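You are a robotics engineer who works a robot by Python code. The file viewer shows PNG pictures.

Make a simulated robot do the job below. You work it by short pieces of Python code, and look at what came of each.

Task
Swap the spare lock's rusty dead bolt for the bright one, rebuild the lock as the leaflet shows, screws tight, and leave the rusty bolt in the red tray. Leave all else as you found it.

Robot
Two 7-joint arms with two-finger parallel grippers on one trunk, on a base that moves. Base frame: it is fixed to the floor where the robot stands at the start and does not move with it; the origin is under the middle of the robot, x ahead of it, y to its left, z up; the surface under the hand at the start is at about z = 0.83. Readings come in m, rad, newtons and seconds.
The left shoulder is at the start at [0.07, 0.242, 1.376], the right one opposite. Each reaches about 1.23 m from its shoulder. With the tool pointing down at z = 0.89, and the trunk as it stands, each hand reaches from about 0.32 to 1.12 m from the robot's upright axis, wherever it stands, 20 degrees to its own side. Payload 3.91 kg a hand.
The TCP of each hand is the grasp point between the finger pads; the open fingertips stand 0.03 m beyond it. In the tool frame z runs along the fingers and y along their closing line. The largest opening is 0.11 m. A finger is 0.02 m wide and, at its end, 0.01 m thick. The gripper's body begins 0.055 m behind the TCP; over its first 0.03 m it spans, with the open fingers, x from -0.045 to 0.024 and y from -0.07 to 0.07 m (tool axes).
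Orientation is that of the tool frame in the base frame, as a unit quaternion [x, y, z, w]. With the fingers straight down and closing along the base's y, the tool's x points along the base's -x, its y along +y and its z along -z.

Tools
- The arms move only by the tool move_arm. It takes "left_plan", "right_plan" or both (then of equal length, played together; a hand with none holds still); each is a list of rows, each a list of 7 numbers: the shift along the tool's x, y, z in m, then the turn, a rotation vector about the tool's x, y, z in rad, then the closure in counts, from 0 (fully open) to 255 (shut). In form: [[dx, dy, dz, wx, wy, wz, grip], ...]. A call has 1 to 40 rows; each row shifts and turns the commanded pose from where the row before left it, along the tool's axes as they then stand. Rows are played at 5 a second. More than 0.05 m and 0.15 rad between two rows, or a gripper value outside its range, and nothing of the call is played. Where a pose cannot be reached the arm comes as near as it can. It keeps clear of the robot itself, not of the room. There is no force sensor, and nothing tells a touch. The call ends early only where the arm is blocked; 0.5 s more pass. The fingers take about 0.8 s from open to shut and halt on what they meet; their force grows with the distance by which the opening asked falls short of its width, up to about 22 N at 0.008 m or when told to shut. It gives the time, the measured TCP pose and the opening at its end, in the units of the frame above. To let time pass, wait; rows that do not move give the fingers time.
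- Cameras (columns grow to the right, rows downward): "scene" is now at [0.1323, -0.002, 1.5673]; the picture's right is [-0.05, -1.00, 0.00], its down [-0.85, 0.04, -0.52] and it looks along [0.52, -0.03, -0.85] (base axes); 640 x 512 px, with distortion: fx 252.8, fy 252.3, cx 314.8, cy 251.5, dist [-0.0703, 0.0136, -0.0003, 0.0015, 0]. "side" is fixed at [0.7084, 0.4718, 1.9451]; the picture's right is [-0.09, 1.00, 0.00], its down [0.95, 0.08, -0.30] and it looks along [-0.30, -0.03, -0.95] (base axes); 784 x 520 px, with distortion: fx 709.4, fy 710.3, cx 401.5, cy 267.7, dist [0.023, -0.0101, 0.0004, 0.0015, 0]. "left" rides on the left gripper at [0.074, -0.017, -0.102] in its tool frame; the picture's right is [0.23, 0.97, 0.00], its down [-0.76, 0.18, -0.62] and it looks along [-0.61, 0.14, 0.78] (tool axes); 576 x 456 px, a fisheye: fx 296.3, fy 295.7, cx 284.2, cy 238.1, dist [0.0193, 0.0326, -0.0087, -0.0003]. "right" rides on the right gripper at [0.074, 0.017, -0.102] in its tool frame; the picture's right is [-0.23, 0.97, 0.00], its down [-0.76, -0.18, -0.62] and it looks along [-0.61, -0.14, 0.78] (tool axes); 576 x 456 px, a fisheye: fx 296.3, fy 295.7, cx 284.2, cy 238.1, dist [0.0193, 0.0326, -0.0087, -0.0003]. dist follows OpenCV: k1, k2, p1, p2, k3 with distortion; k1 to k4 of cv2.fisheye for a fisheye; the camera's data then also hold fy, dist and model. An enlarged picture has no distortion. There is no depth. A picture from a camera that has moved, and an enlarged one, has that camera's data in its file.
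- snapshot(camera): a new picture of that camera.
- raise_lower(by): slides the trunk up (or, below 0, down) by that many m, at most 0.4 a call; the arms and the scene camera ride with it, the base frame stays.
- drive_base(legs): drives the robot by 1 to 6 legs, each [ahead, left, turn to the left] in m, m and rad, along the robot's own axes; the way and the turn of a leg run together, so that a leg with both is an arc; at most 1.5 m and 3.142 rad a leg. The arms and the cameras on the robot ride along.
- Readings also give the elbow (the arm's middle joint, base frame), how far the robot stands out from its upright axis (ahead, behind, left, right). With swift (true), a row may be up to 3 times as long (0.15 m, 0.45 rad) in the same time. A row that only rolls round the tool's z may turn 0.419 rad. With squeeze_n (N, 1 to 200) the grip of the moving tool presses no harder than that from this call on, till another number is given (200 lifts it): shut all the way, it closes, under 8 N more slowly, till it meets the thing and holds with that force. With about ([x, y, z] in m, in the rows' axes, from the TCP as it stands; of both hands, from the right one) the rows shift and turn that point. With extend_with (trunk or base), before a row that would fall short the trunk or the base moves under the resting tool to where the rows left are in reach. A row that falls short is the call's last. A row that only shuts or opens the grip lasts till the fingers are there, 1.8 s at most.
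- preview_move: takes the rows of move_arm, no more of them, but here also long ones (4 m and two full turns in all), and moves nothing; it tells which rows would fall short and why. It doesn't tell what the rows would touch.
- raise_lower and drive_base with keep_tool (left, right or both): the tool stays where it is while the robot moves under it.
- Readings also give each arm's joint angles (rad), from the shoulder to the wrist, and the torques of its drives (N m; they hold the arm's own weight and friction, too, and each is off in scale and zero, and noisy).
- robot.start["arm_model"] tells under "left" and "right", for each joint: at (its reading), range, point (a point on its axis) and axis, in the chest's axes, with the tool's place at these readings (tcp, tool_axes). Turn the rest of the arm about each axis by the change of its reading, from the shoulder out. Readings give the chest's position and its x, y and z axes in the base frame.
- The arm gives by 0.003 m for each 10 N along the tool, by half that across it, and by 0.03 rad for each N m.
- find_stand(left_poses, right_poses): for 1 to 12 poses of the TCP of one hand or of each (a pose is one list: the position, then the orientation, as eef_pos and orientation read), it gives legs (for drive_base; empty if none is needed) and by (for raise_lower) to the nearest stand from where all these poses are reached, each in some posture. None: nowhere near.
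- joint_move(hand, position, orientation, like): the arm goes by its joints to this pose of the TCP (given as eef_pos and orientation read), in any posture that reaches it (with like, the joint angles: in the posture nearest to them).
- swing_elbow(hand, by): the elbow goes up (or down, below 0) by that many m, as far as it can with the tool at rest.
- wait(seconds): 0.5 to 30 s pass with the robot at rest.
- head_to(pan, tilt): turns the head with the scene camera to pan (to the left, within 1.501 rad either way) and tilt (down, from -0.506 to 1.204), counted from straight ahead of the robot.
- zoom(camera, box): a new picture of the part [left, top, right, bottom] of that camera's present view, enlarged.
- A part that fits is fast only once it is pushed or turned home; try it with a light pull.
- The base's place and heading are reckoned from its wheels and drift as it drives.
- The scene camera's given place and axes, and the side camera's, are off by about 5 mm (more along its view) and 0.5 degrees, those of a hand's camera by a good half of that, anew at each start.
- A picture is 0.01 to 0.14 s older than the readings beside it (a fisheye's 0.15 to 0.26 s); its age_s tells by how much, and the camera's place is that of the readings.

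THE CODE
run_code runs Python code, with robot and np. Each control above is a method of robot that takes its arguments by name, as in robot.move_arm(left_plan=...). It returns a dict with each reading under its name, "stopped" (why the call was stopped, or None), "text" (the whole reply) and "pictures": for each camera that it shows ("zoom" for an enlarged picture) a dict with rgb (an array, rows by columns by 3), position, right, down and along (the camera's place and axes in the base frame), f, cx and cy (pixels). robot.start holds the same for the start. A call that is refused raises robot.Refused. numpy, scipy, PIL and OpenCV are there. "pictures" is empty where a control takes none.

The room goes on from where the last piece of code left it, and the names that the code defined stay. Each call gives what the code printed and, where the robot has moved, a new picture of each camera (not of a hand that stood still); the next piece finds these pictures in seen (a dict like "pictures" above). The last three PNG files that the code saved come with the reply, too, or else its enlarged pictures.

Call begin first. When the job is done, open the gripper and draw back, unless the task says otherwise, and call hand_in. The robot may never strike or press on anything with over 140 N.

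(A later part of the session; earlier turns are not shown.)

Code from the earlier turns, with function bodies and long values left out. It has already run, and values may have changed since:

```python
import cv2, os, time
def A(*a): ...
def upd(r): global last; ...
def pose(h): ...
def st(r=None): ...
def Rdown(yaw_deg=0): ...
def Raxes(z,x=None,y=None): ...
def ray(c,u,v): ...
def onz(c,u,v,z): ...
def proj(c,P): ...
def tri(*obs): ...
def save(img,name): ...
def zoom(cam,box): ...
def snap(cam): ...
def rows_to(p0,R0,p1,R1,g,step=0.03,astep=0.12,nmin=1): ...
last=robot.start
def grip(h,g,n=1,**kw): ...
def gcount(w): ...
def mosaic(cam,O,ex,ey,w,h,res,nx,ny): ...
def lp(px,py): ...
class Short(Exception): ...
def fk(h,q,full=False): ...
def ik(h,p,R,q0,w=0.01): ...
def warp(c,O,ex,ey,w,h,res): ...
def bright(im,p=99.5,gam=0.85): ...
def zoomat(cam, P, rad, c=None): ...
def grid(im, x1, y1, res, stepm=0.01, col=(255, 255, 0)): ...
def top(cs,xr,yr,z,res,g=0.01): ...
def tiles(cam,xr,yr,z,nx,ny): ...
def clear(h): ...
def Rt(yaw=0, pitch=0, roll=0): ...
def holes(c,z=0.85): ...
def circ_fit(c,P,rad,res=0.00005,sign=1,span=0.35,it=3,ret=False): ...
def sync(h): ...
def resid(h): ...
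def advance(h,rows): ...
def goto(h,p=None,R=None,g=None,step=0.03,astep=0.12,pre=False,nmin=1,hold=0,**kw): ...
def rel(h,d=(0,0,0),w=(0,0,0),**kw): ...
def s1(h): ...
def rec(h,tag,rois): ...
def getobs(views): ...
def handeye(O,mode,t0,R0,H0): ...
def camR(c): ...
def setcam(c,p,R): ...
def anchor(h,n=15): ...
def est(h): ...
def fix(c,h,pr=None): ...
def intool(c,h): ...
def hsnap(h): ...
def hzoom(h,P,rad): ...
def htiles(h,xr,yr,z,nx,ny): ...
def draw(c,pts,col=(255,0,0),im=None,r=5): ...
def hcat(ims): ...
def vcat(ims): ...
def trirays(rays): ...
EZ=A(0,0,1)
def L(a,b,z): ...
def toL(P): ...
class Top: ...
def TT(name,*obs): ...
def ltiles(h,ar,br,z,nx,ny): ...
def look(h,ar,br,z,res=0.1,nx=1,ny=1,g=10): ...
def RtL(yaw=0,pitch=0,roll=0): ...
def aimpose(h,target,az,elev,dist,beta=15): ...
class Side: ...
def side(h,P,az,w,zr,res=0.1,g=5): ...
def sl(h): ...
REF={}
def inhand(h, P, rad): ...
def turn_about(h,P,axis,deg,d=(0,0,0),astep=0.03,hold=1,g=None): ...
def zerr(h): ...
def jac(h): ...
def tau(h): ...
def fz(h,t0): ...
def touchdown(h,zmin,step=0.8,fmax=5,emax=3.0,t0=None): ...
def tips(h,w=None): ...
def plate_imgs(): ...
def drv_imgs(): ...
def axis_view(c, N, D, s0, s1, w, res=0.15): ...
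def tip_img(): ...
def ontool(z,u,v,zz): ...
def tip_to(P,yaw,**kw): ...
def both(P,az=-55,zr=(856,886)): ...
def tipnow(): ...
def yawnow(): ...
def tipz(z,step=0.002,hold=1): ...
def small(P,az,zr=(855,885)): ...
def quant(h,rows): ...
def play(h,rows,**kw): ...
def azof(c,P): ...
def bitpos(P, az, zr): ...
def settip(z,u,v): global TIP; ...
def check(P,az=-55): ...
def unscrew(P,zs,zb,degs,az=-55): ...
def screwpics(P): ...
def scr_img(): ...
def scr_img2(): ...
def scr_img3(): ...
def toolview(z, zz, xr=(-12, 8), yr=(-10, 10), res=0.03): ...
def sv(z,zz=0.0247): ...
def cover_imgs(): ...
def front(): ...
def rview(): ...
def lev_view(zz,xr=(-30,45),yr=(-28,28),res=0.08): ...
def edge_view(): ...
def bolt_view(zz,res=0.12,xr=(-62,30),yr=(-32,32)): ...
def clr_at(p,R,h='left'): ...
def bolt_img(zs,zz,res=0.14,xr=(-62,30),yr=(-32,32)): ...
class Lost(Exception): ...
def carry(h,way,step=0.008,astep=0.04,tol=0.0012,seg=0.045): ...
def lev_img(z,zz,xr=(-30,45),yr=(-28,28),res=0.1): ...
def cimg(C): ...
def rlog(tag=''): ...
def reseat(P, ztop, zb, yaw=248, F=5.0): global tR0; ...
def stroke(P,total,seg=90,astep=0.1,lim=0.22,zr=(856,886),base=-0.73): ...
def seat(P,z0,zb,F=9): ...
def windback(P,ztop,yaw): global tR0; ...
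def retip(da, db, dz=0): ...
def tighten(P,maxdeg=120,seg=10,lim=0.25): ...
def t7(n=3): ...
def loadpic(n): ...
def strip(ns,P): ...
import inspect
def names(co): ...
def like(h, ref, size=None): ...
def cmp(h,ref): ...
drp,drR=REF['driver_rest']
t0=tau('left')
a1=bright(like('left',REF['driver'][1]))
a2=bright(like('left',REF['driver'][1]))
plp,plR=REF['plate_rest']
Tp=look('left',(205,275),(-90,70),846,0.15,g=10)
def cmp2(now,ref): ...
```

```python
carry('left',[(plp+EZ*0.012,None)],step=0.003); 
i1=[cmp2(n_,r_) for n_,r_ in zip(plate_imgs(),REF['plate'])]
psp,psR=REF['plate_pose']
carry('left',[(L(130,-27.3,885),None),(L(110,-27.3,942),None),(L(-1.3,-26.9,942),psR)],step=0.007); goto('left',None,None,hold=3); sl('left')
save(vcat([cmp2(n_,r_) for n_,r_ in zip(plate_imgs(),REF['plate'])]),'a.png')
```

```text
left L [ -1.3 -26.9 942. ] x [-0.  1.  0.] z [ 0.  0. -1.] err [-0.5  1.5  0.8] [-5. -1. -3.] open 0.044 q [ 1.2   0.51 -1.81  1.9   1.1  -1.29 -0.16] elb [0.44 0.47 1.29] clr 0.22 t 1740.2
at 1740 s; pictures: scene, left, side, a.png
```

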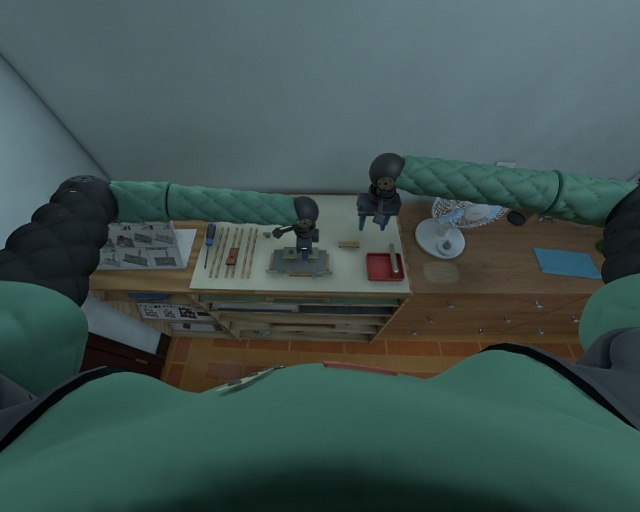

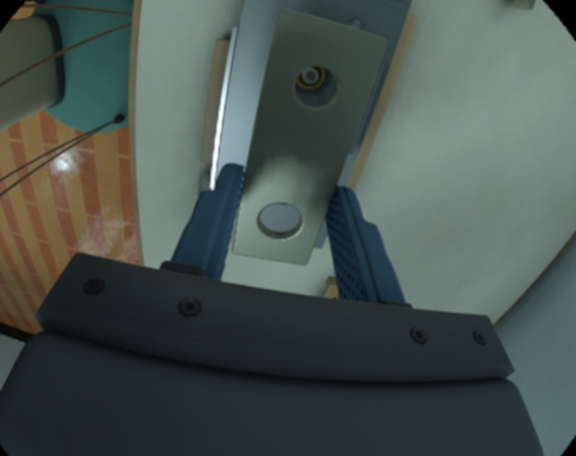

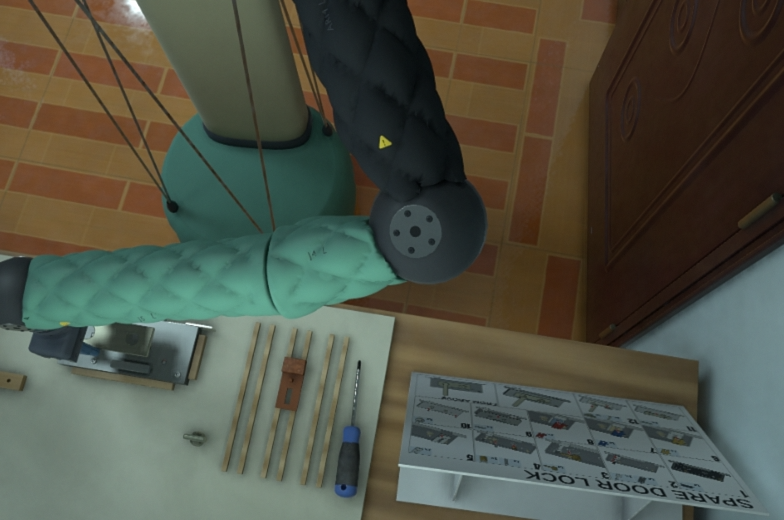

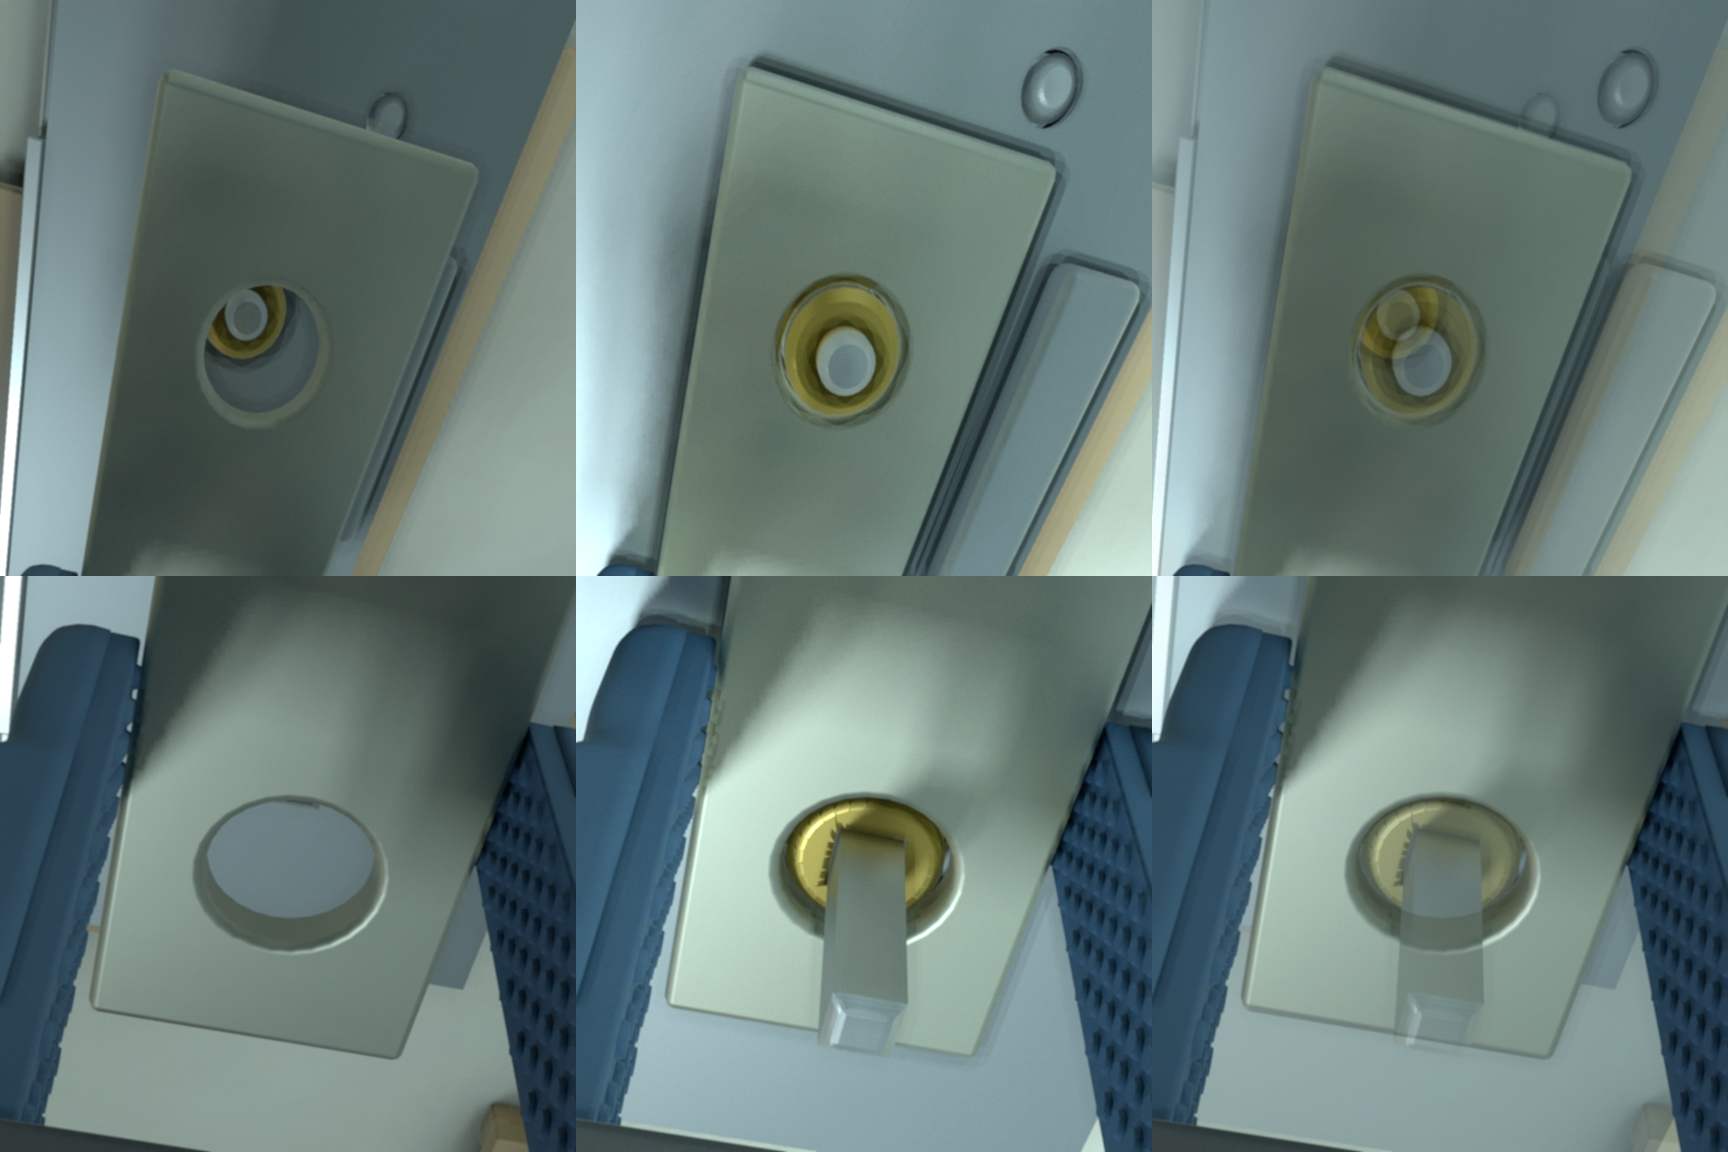

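```python
t0=tau('left')
for z_ in [931,926,915,902]:
    goto('left',L(-1.3,-26.9,z_),psR,step=0.003,hold=1); print(z_,round(fz('left',t0),1),round(zerr('left'),1),last['left_opening'])
    if fz('left',t0)>4: break
goto('left',None,None,hold=2); sl('left')
save(vcat([cmp2(n_,r_) for n_,r_ in zip(plate_imgs(),REF['plate'])]),'a.png')
```

```text
931 -0.5 0.6 0.044
926 -1.0 0.3 0.044
915 -0.2 0.6 0.044
902 -0.6 -0.4 0.044
left L [ -1.3 -26.9 902. ] x [-0.  1.  0.] z [ 0.  0. -1.] err [-0.1 -0.3 -0.2] [-5. -1. -3.] open 0.044 q [ 1.15  0.5  -1.83  1.85  1.06 -1.26 -0.17] elb [0.44 0.47 1.27] clr 0.21 t 1745.1
at 1745 s; pictures: scene, left, side, a.png
```

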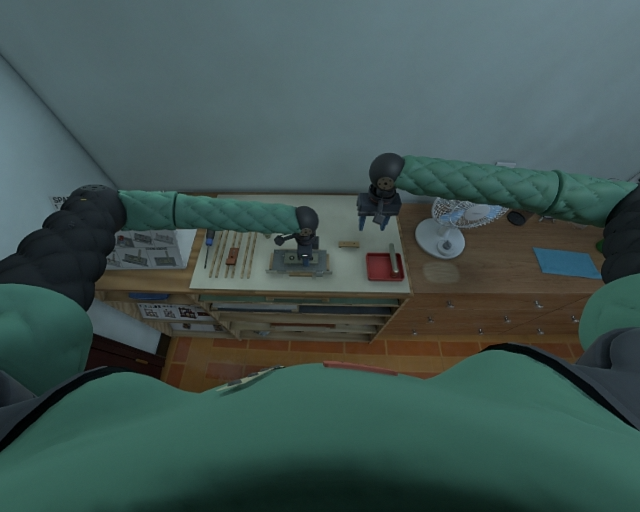

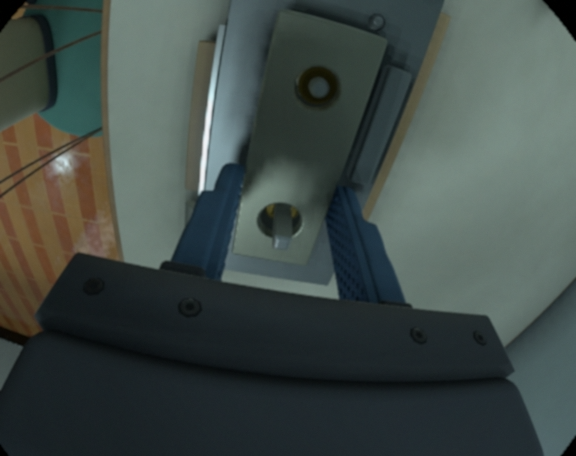

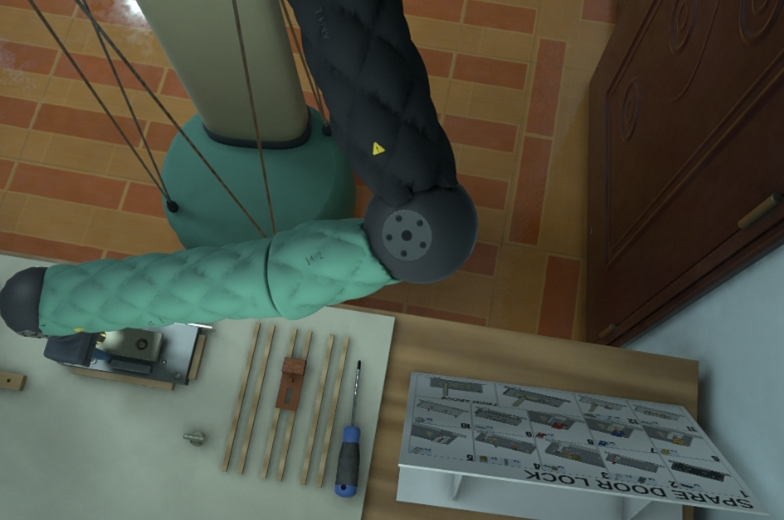

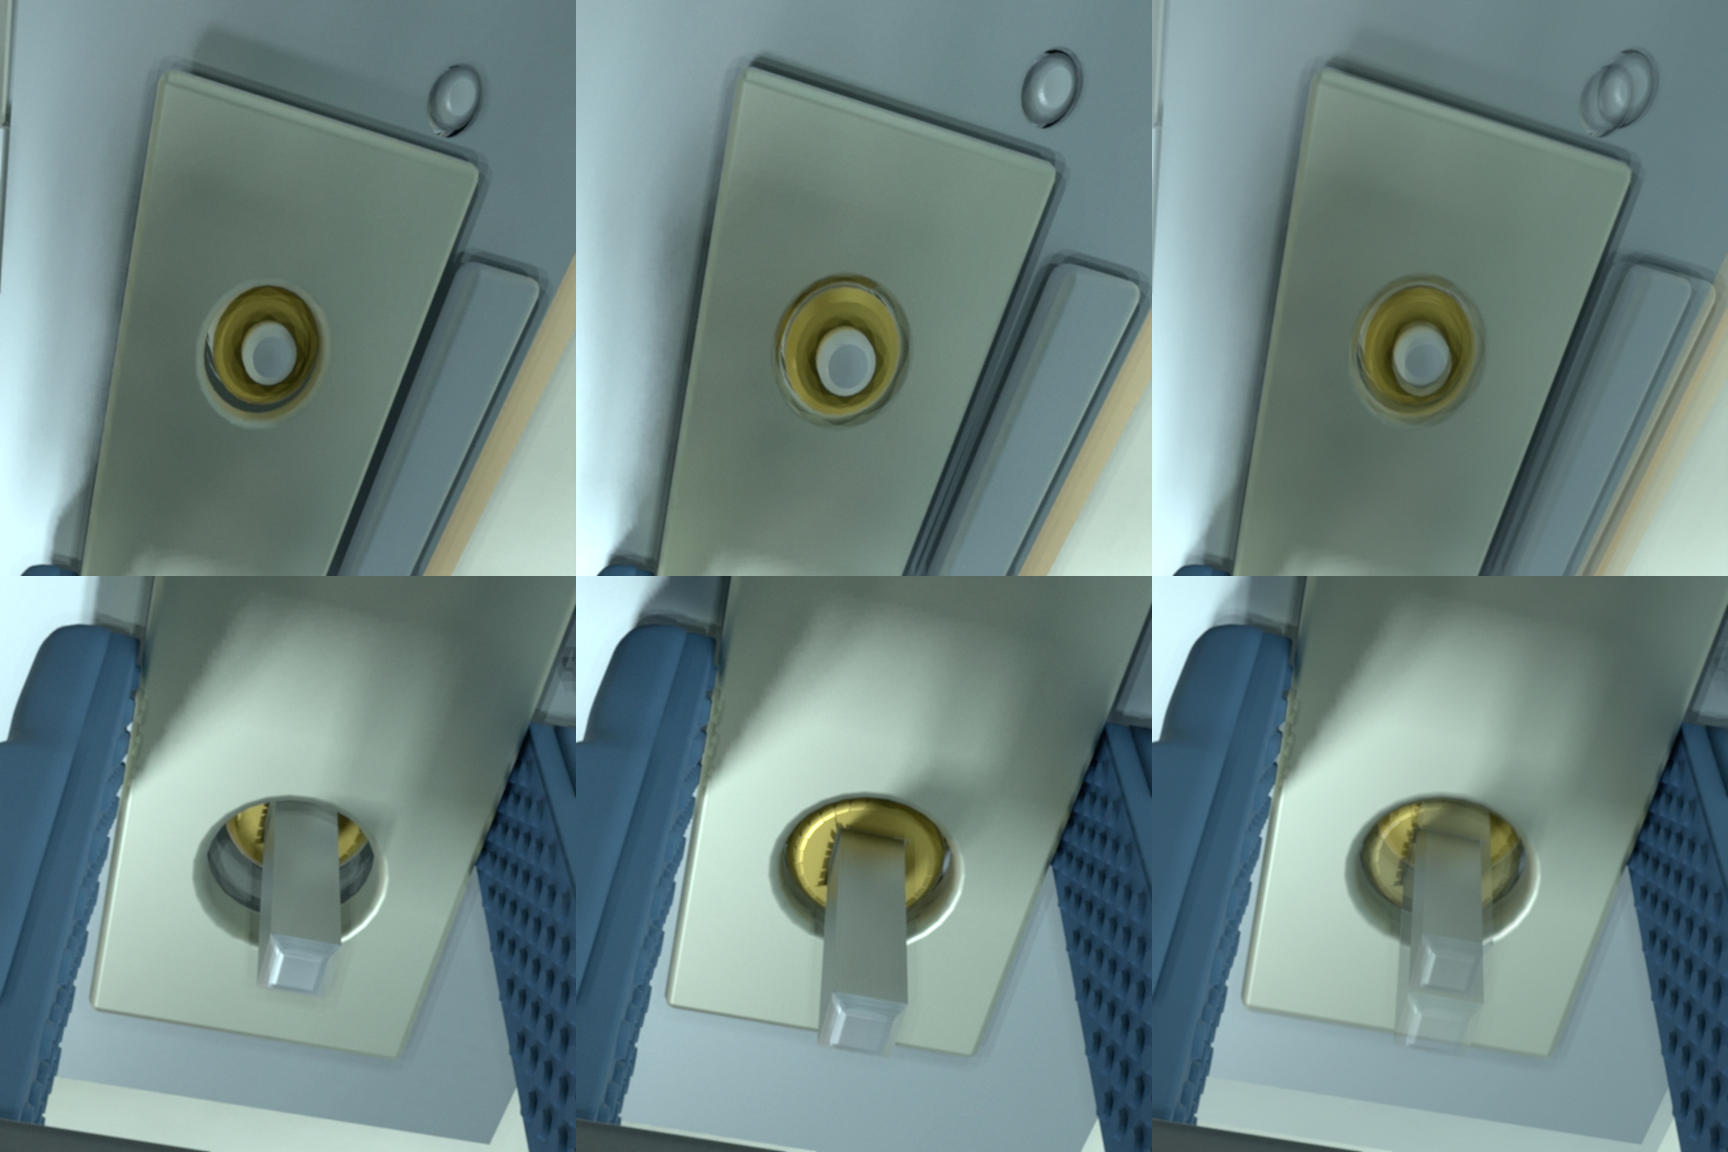

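```python
goto('left',L(-0.4,-26.7,901),psR,step=0.001,hold=2)
for z_ in [899,897,895.5]:
    goto('left',L(-0.4,-26.7,z_),psR,step=0.001,hold=2); f_=fz('left',t0); print(z_,round(f_,1),round(zerr('left'),1),last['left_opening'])
    if f_>4: break
sl('left')
save(vcat([cmp2(n_,r_) for n_,r_ in zip(plate_imgs(),REF['plate'])]),'a.png')
```

```text
899 -0.4 0.9 0.044
897 -0.2 -0.4 0.044
895.5 2.4 1.8 0.044
left L [ -0.4 -26.7 895.5] x [-0.  1.  0.] z [ 0.  0. -1.] err [ 0.5 -0.5  1.8] [-5. -1. -3.] open 0.044 q [ 1.15  0.49 -1.83  1.84  1.06 -1.25 -0.18] elb [0.44 0.47 1.26] clr 0.21 t 1749.1
at 1749 s; pictures: scene, left, side, a.png
```

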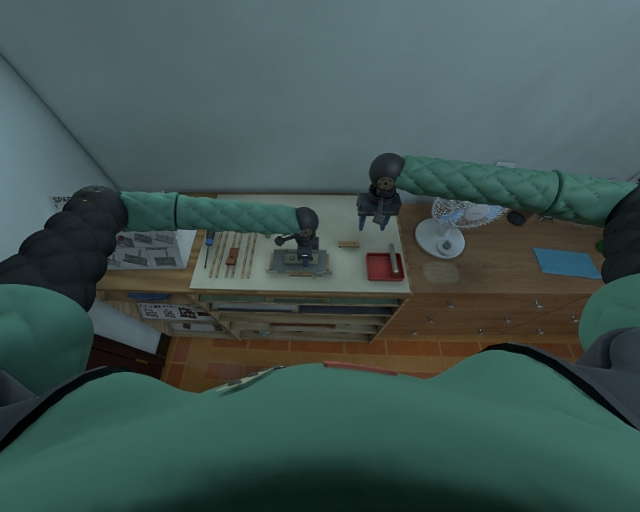

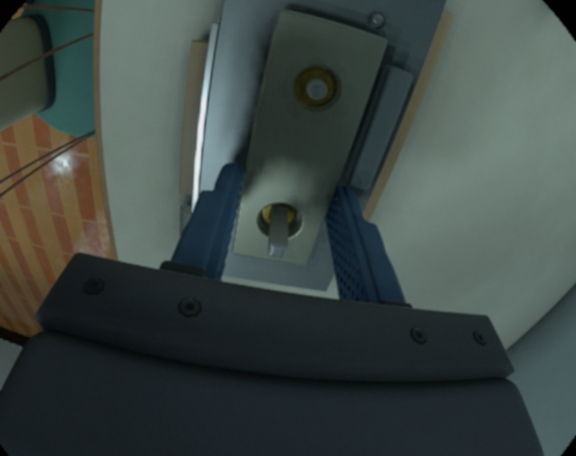

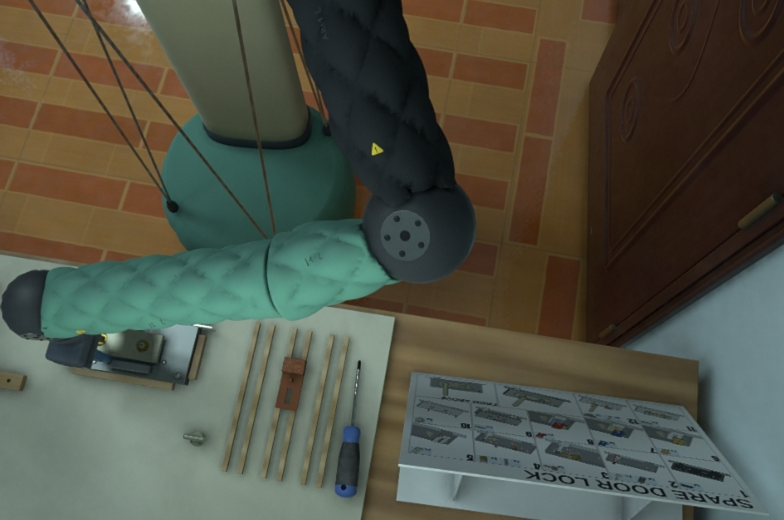

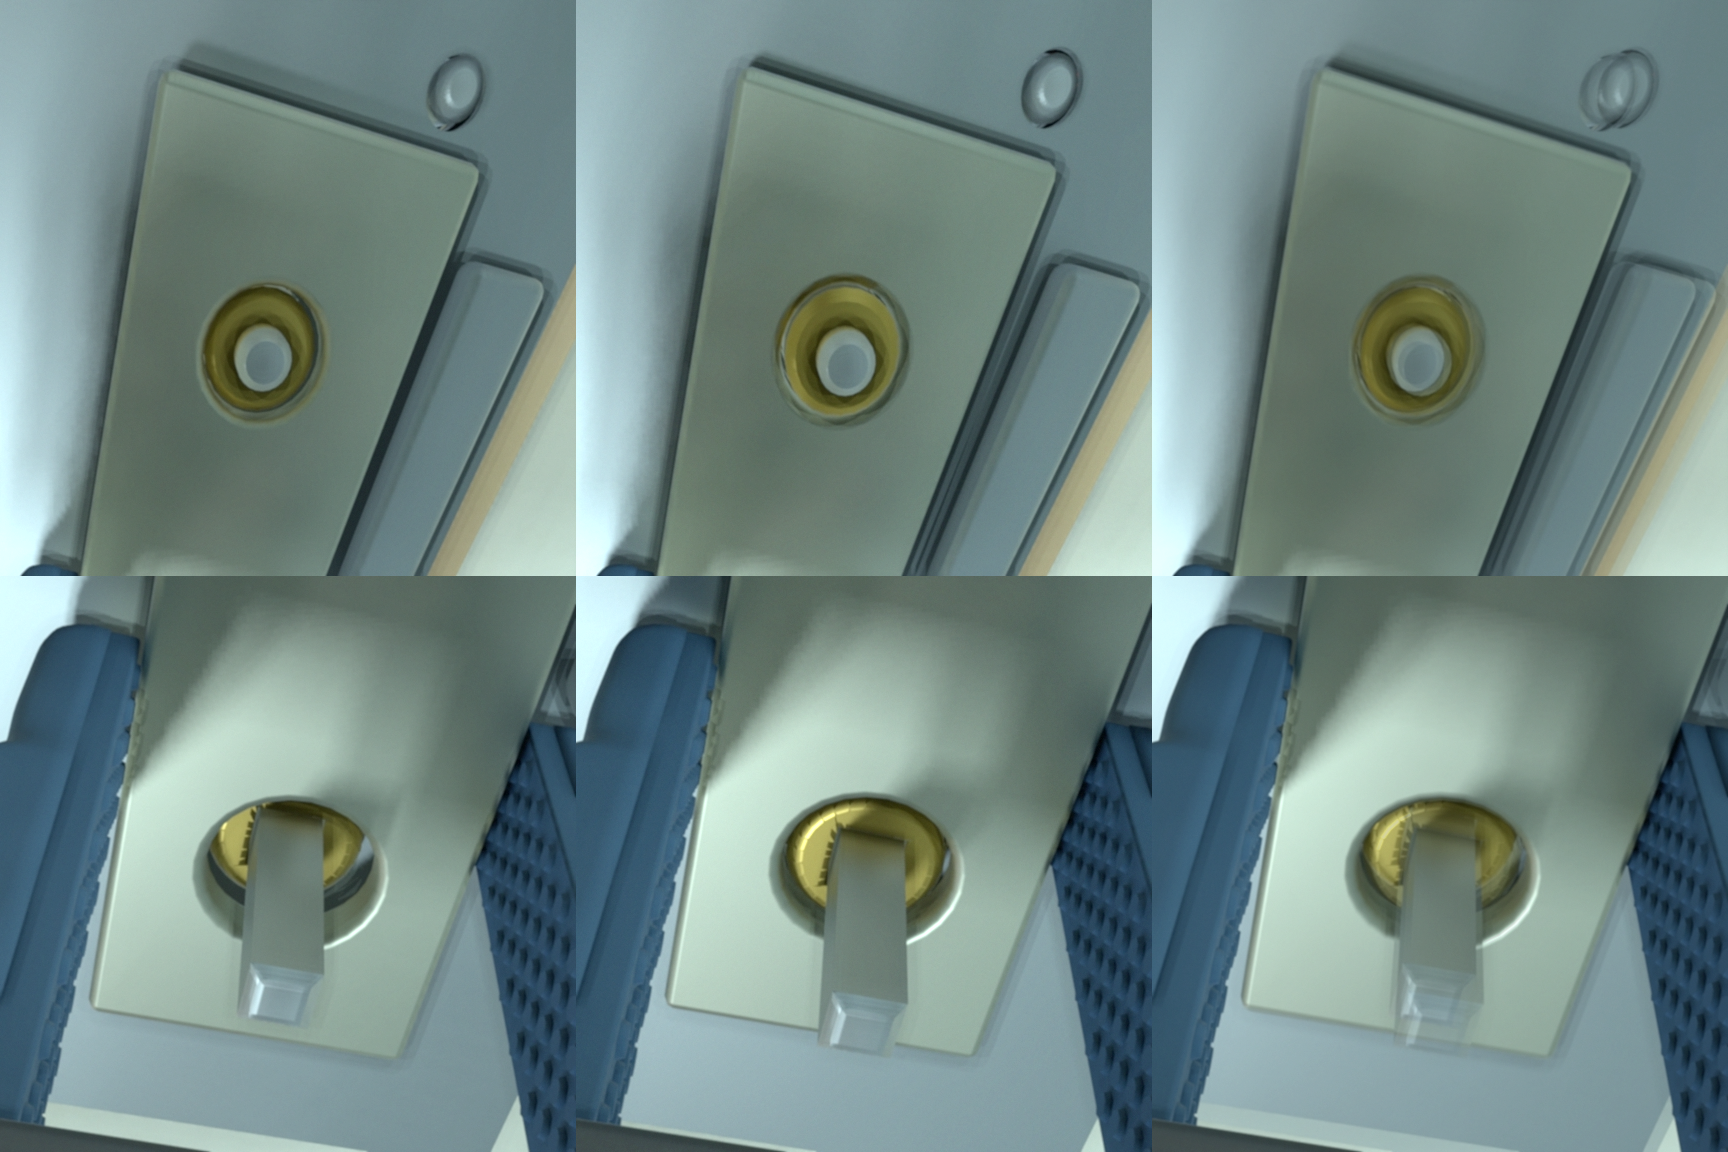

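```python
c1=zoomat('right',L(20,-27,866),0.035); c2=zoomat('side',L(25,-22,866),0.035)
c3=inhand('left',A(0.008,0.028,0.028),0.018)
save(hcat([bright(c1['rgb']),bright(c2['rgb']),bright(c3['rgb'])]),'a.png')
```

```text
at 1749 s; pictures: a.png
```

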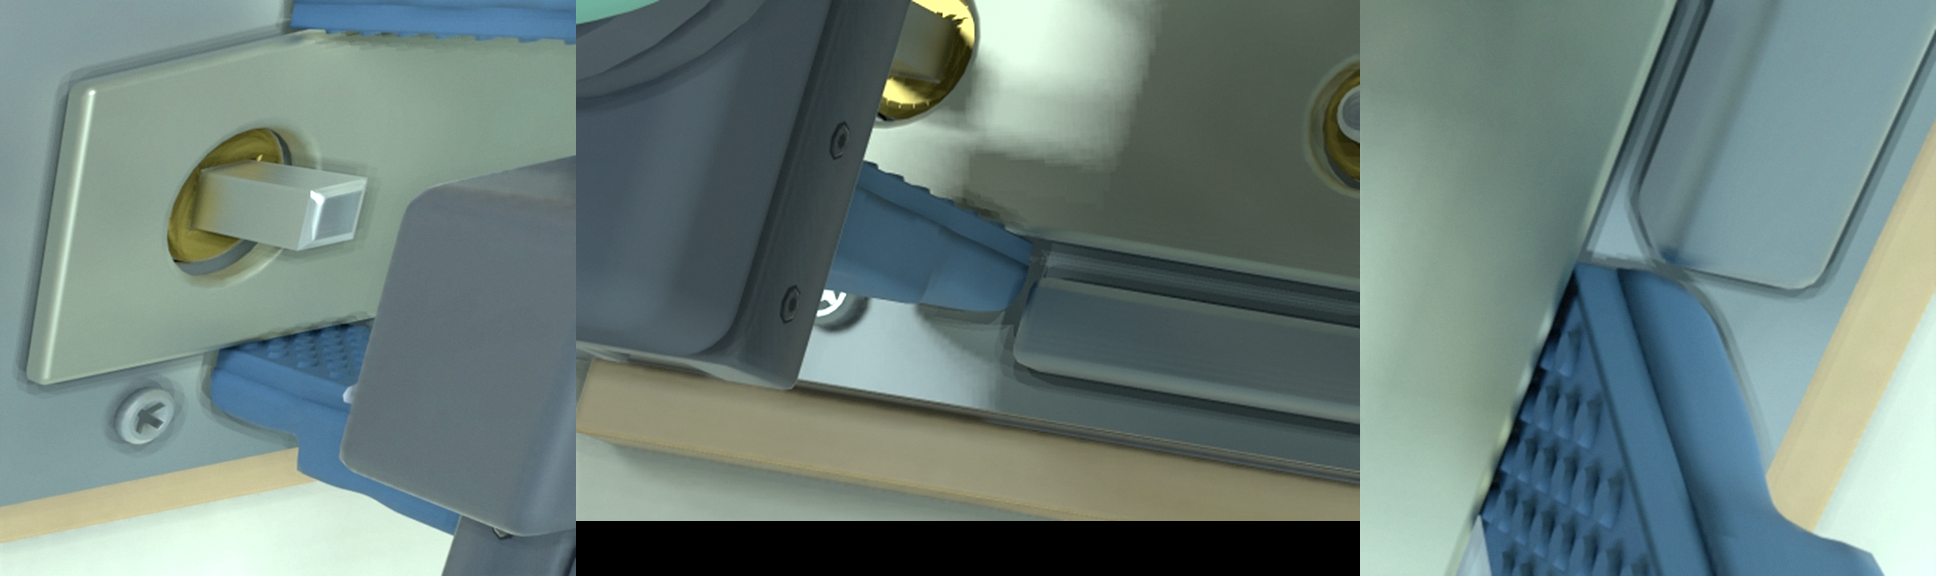

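```python
goto('left',L(-1.0,-26.9,897),psR,step=0.001,hold=2); print(round(fz('left',t0),1),round(zerr('left'),1))
for z_ in [895.5,894.5,893.5,892.7,892,891.3,890.6]:
    goto('left',L(-1.0,-26.9,z_),psR,step=0.001,hold=2); f_=fz('left',t0); print(z_,round(f_,1),round(zerr('left'),1),last['left_opening'])
    if f_>4.5: break
sl('left')
save(vcat([cmp2(n_,r_) for n_,r_ in zip(plate_imgs(),REF['plate'])]),'a.png')
```

```text
-1.0 -0.3
895.5 3.2 0.3 0.044
894.5 4.2 1.2 0.044
893.5 6.5 2.2 0.044
left L [ -1.  -26.9 893.5] x [-0.  1.  0.] z [ 0.  0. -1.] err [-0.2 -0.5  2.2] [-5. -1. -3.] open 0.044 q [ 1.14  0.49 -1.83  1.84  1.06 -1.25 -0.18] elb [0.43 0.47 1.27] clr 0.21 t 1752.7
at 1753 s; pictures: scene, side, a.png
```

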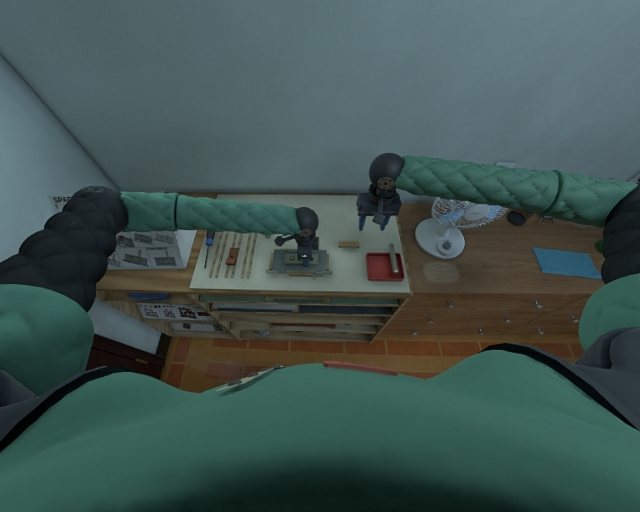

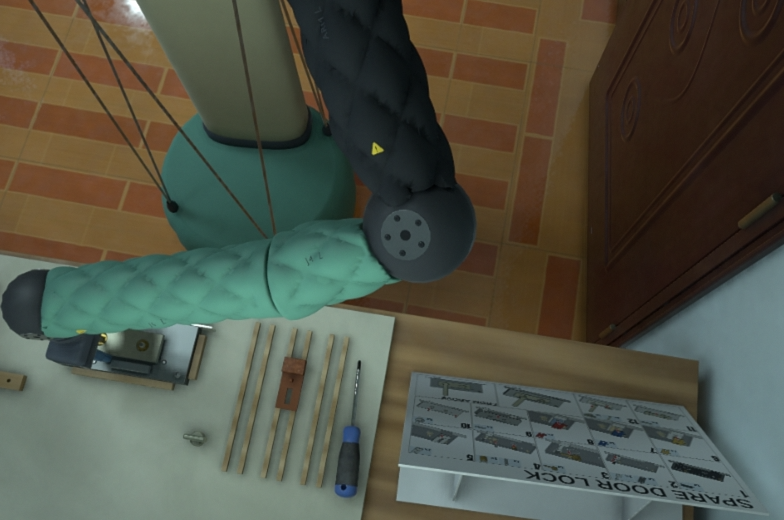

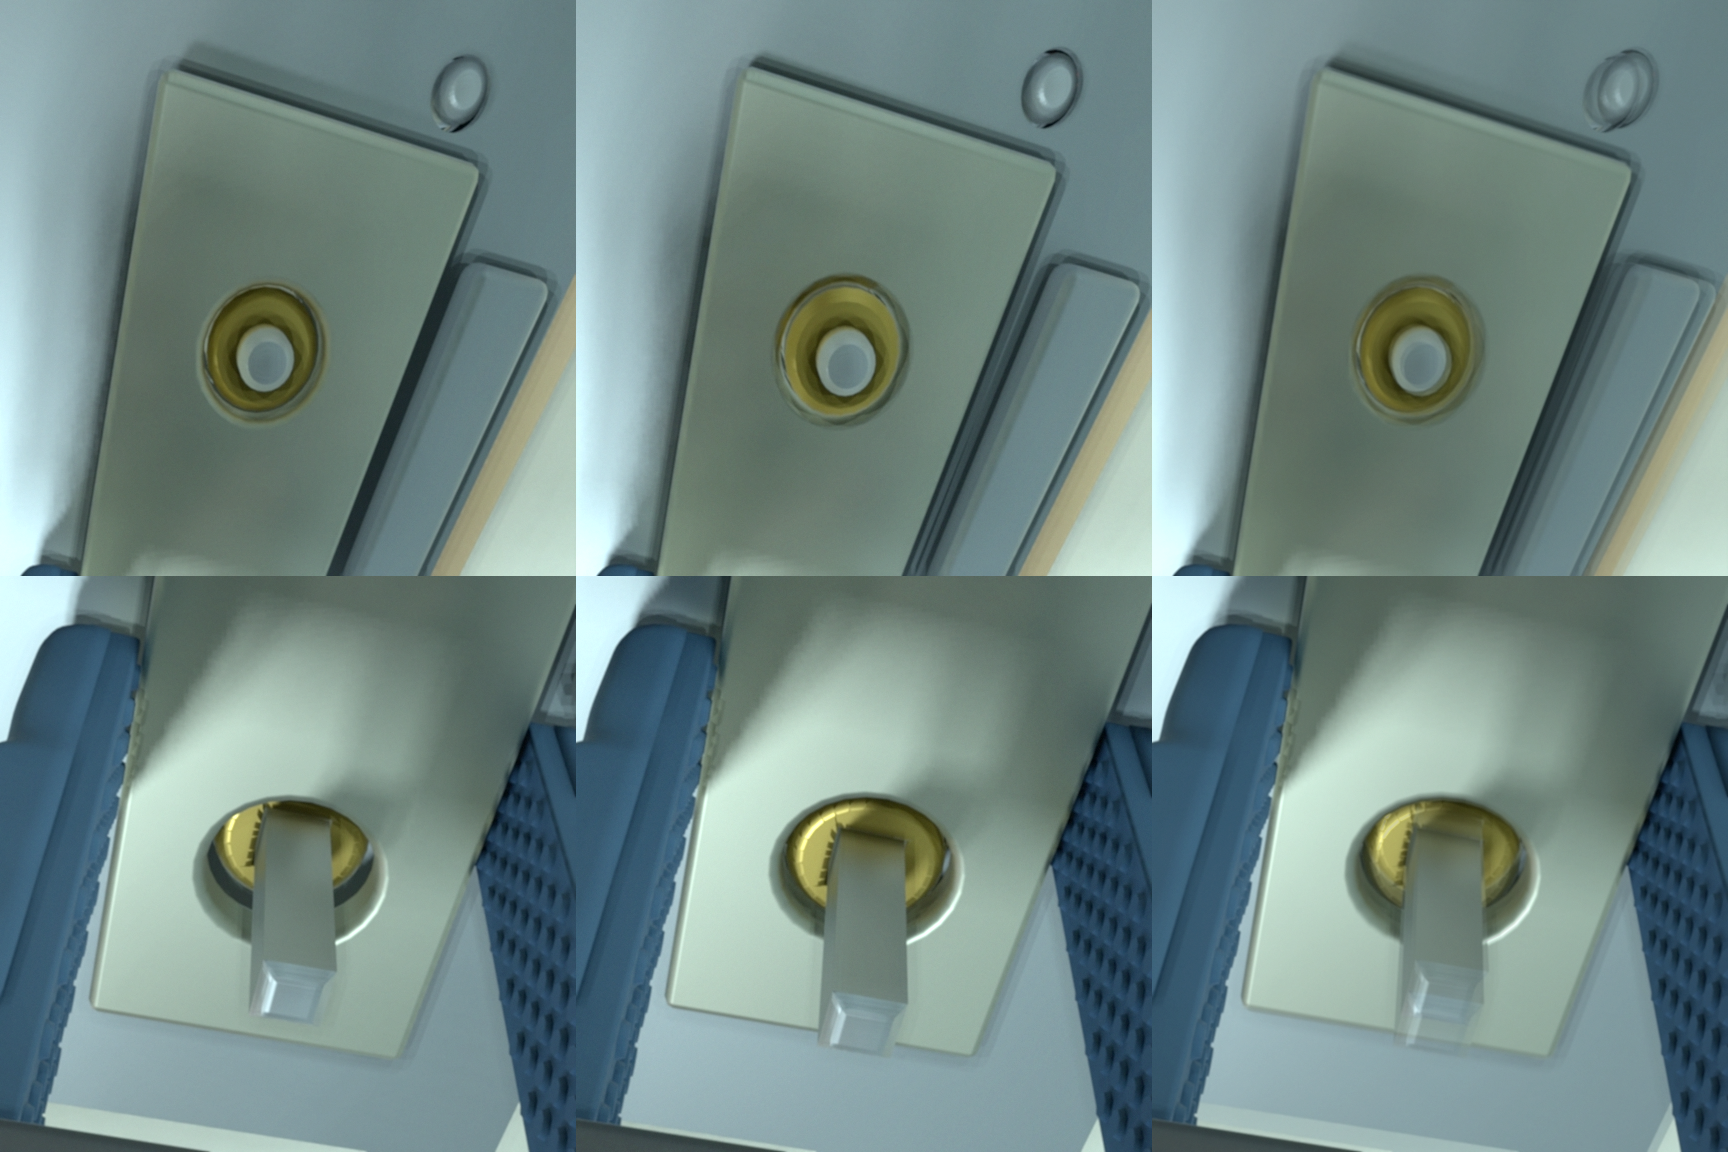

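```python
c1=zoomat('right',L(-1.5,-41,868),0.018); c2=zoomat('side',L(25,-17,866),0.018); c4=zoomat('scene',L(-1.5,-41,868),0.03)
c3=inhand('left',A(0.010,0.027,0.030),0.010); c5=inhand('left',A(-0.014,0.0,0.026),0.016); c6=inhand('left',A(0.054,0.0,0.026),0.014)
goto('left',L(-1.0,-26.9,897),psR,step=0.001,hold=2)
save(vcat([hcat([bright(c1['rgb']),bright(c2['rgb']),bright(c4['rgb'])]),hcat([bright(c3['rgb']),bright(c5['rgb']),bright(c6['rgb'])])]),'a.png')
```

```text
at 1754 s; pictures: scene, side, a.png
```

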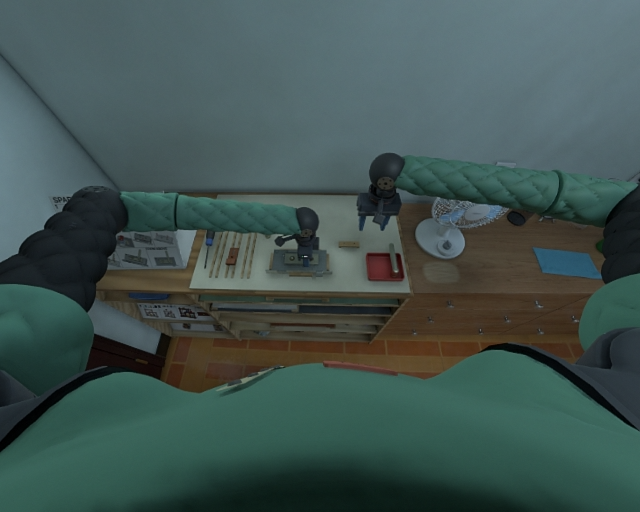

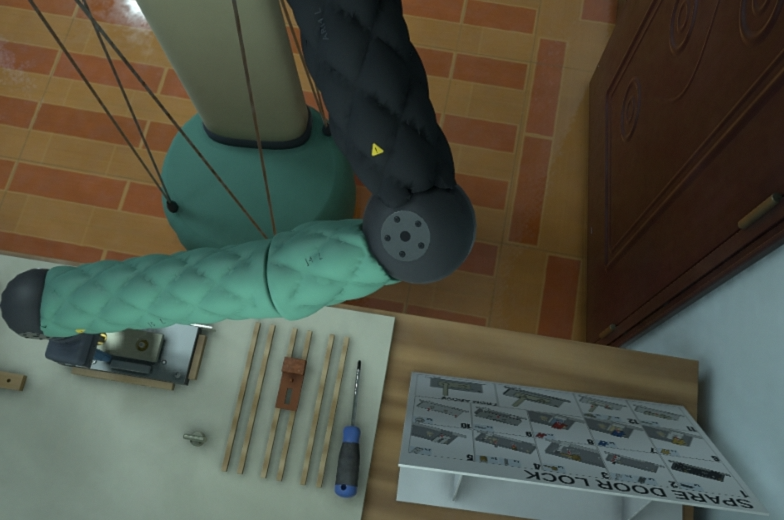

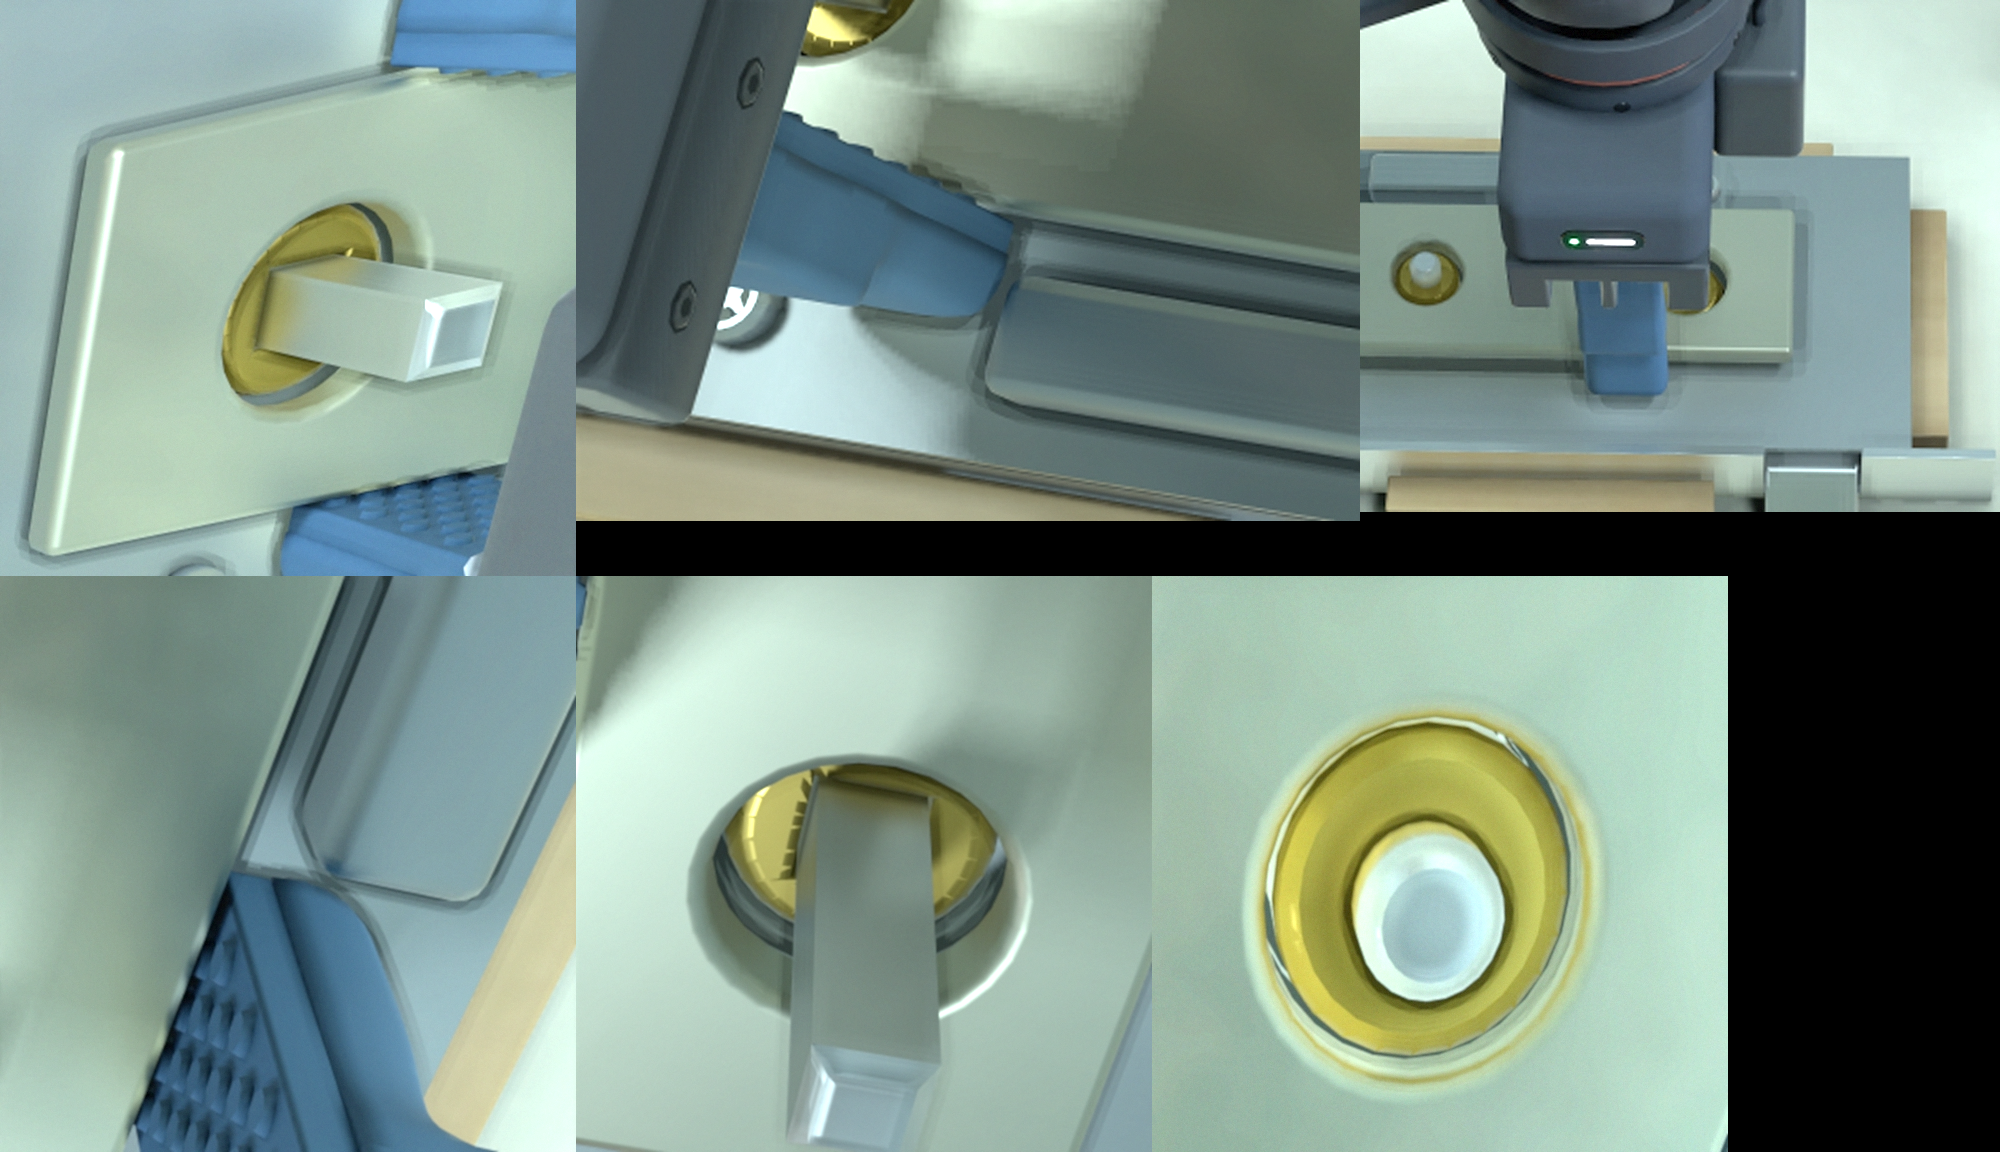

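```python
goto('left',L(-1.1,-27.7,897),psR,step=0.001,hold=2); print(round(fz('left',t0),1),round(zerr('left'),1))
for z_ in [895.5,894.5,893.5,892.7,892,891.3,890.6]:
    goto('left',L(-1.1,-27.7,z_),psR,step=0.001,hold=2); f_=fz('left',t0); print(z_,round(f_,1),round(zerr('left'),1),last['left_opening'])
    if f_>4.5: break
sl('left')
save(vcat([cmp2(n_,r_) for n_,r_ in zip(plate_imgs(),REF['plate'])]),'a.png')
```

```text
1.6 -0.2
895.5 4.3 0.7 0.044
894.5 4.3 1.7 0.044
893.5 5.0 2.7 0.044
left L [ -1.1 -27.7 893.5] x [-0.  1.  0.] z [ 0.  0. -1.] err [0.2 0.4 2.7] [-5. -1. -3.] open 0.044 q [ 1.14  0.49 -1.82  1.83  1.06 -1.25 -0.18] elb [0.43 0.47 1.26] clr 0.21 t 1757.4
at 1757 s; pictures: scene, side, a.png
```

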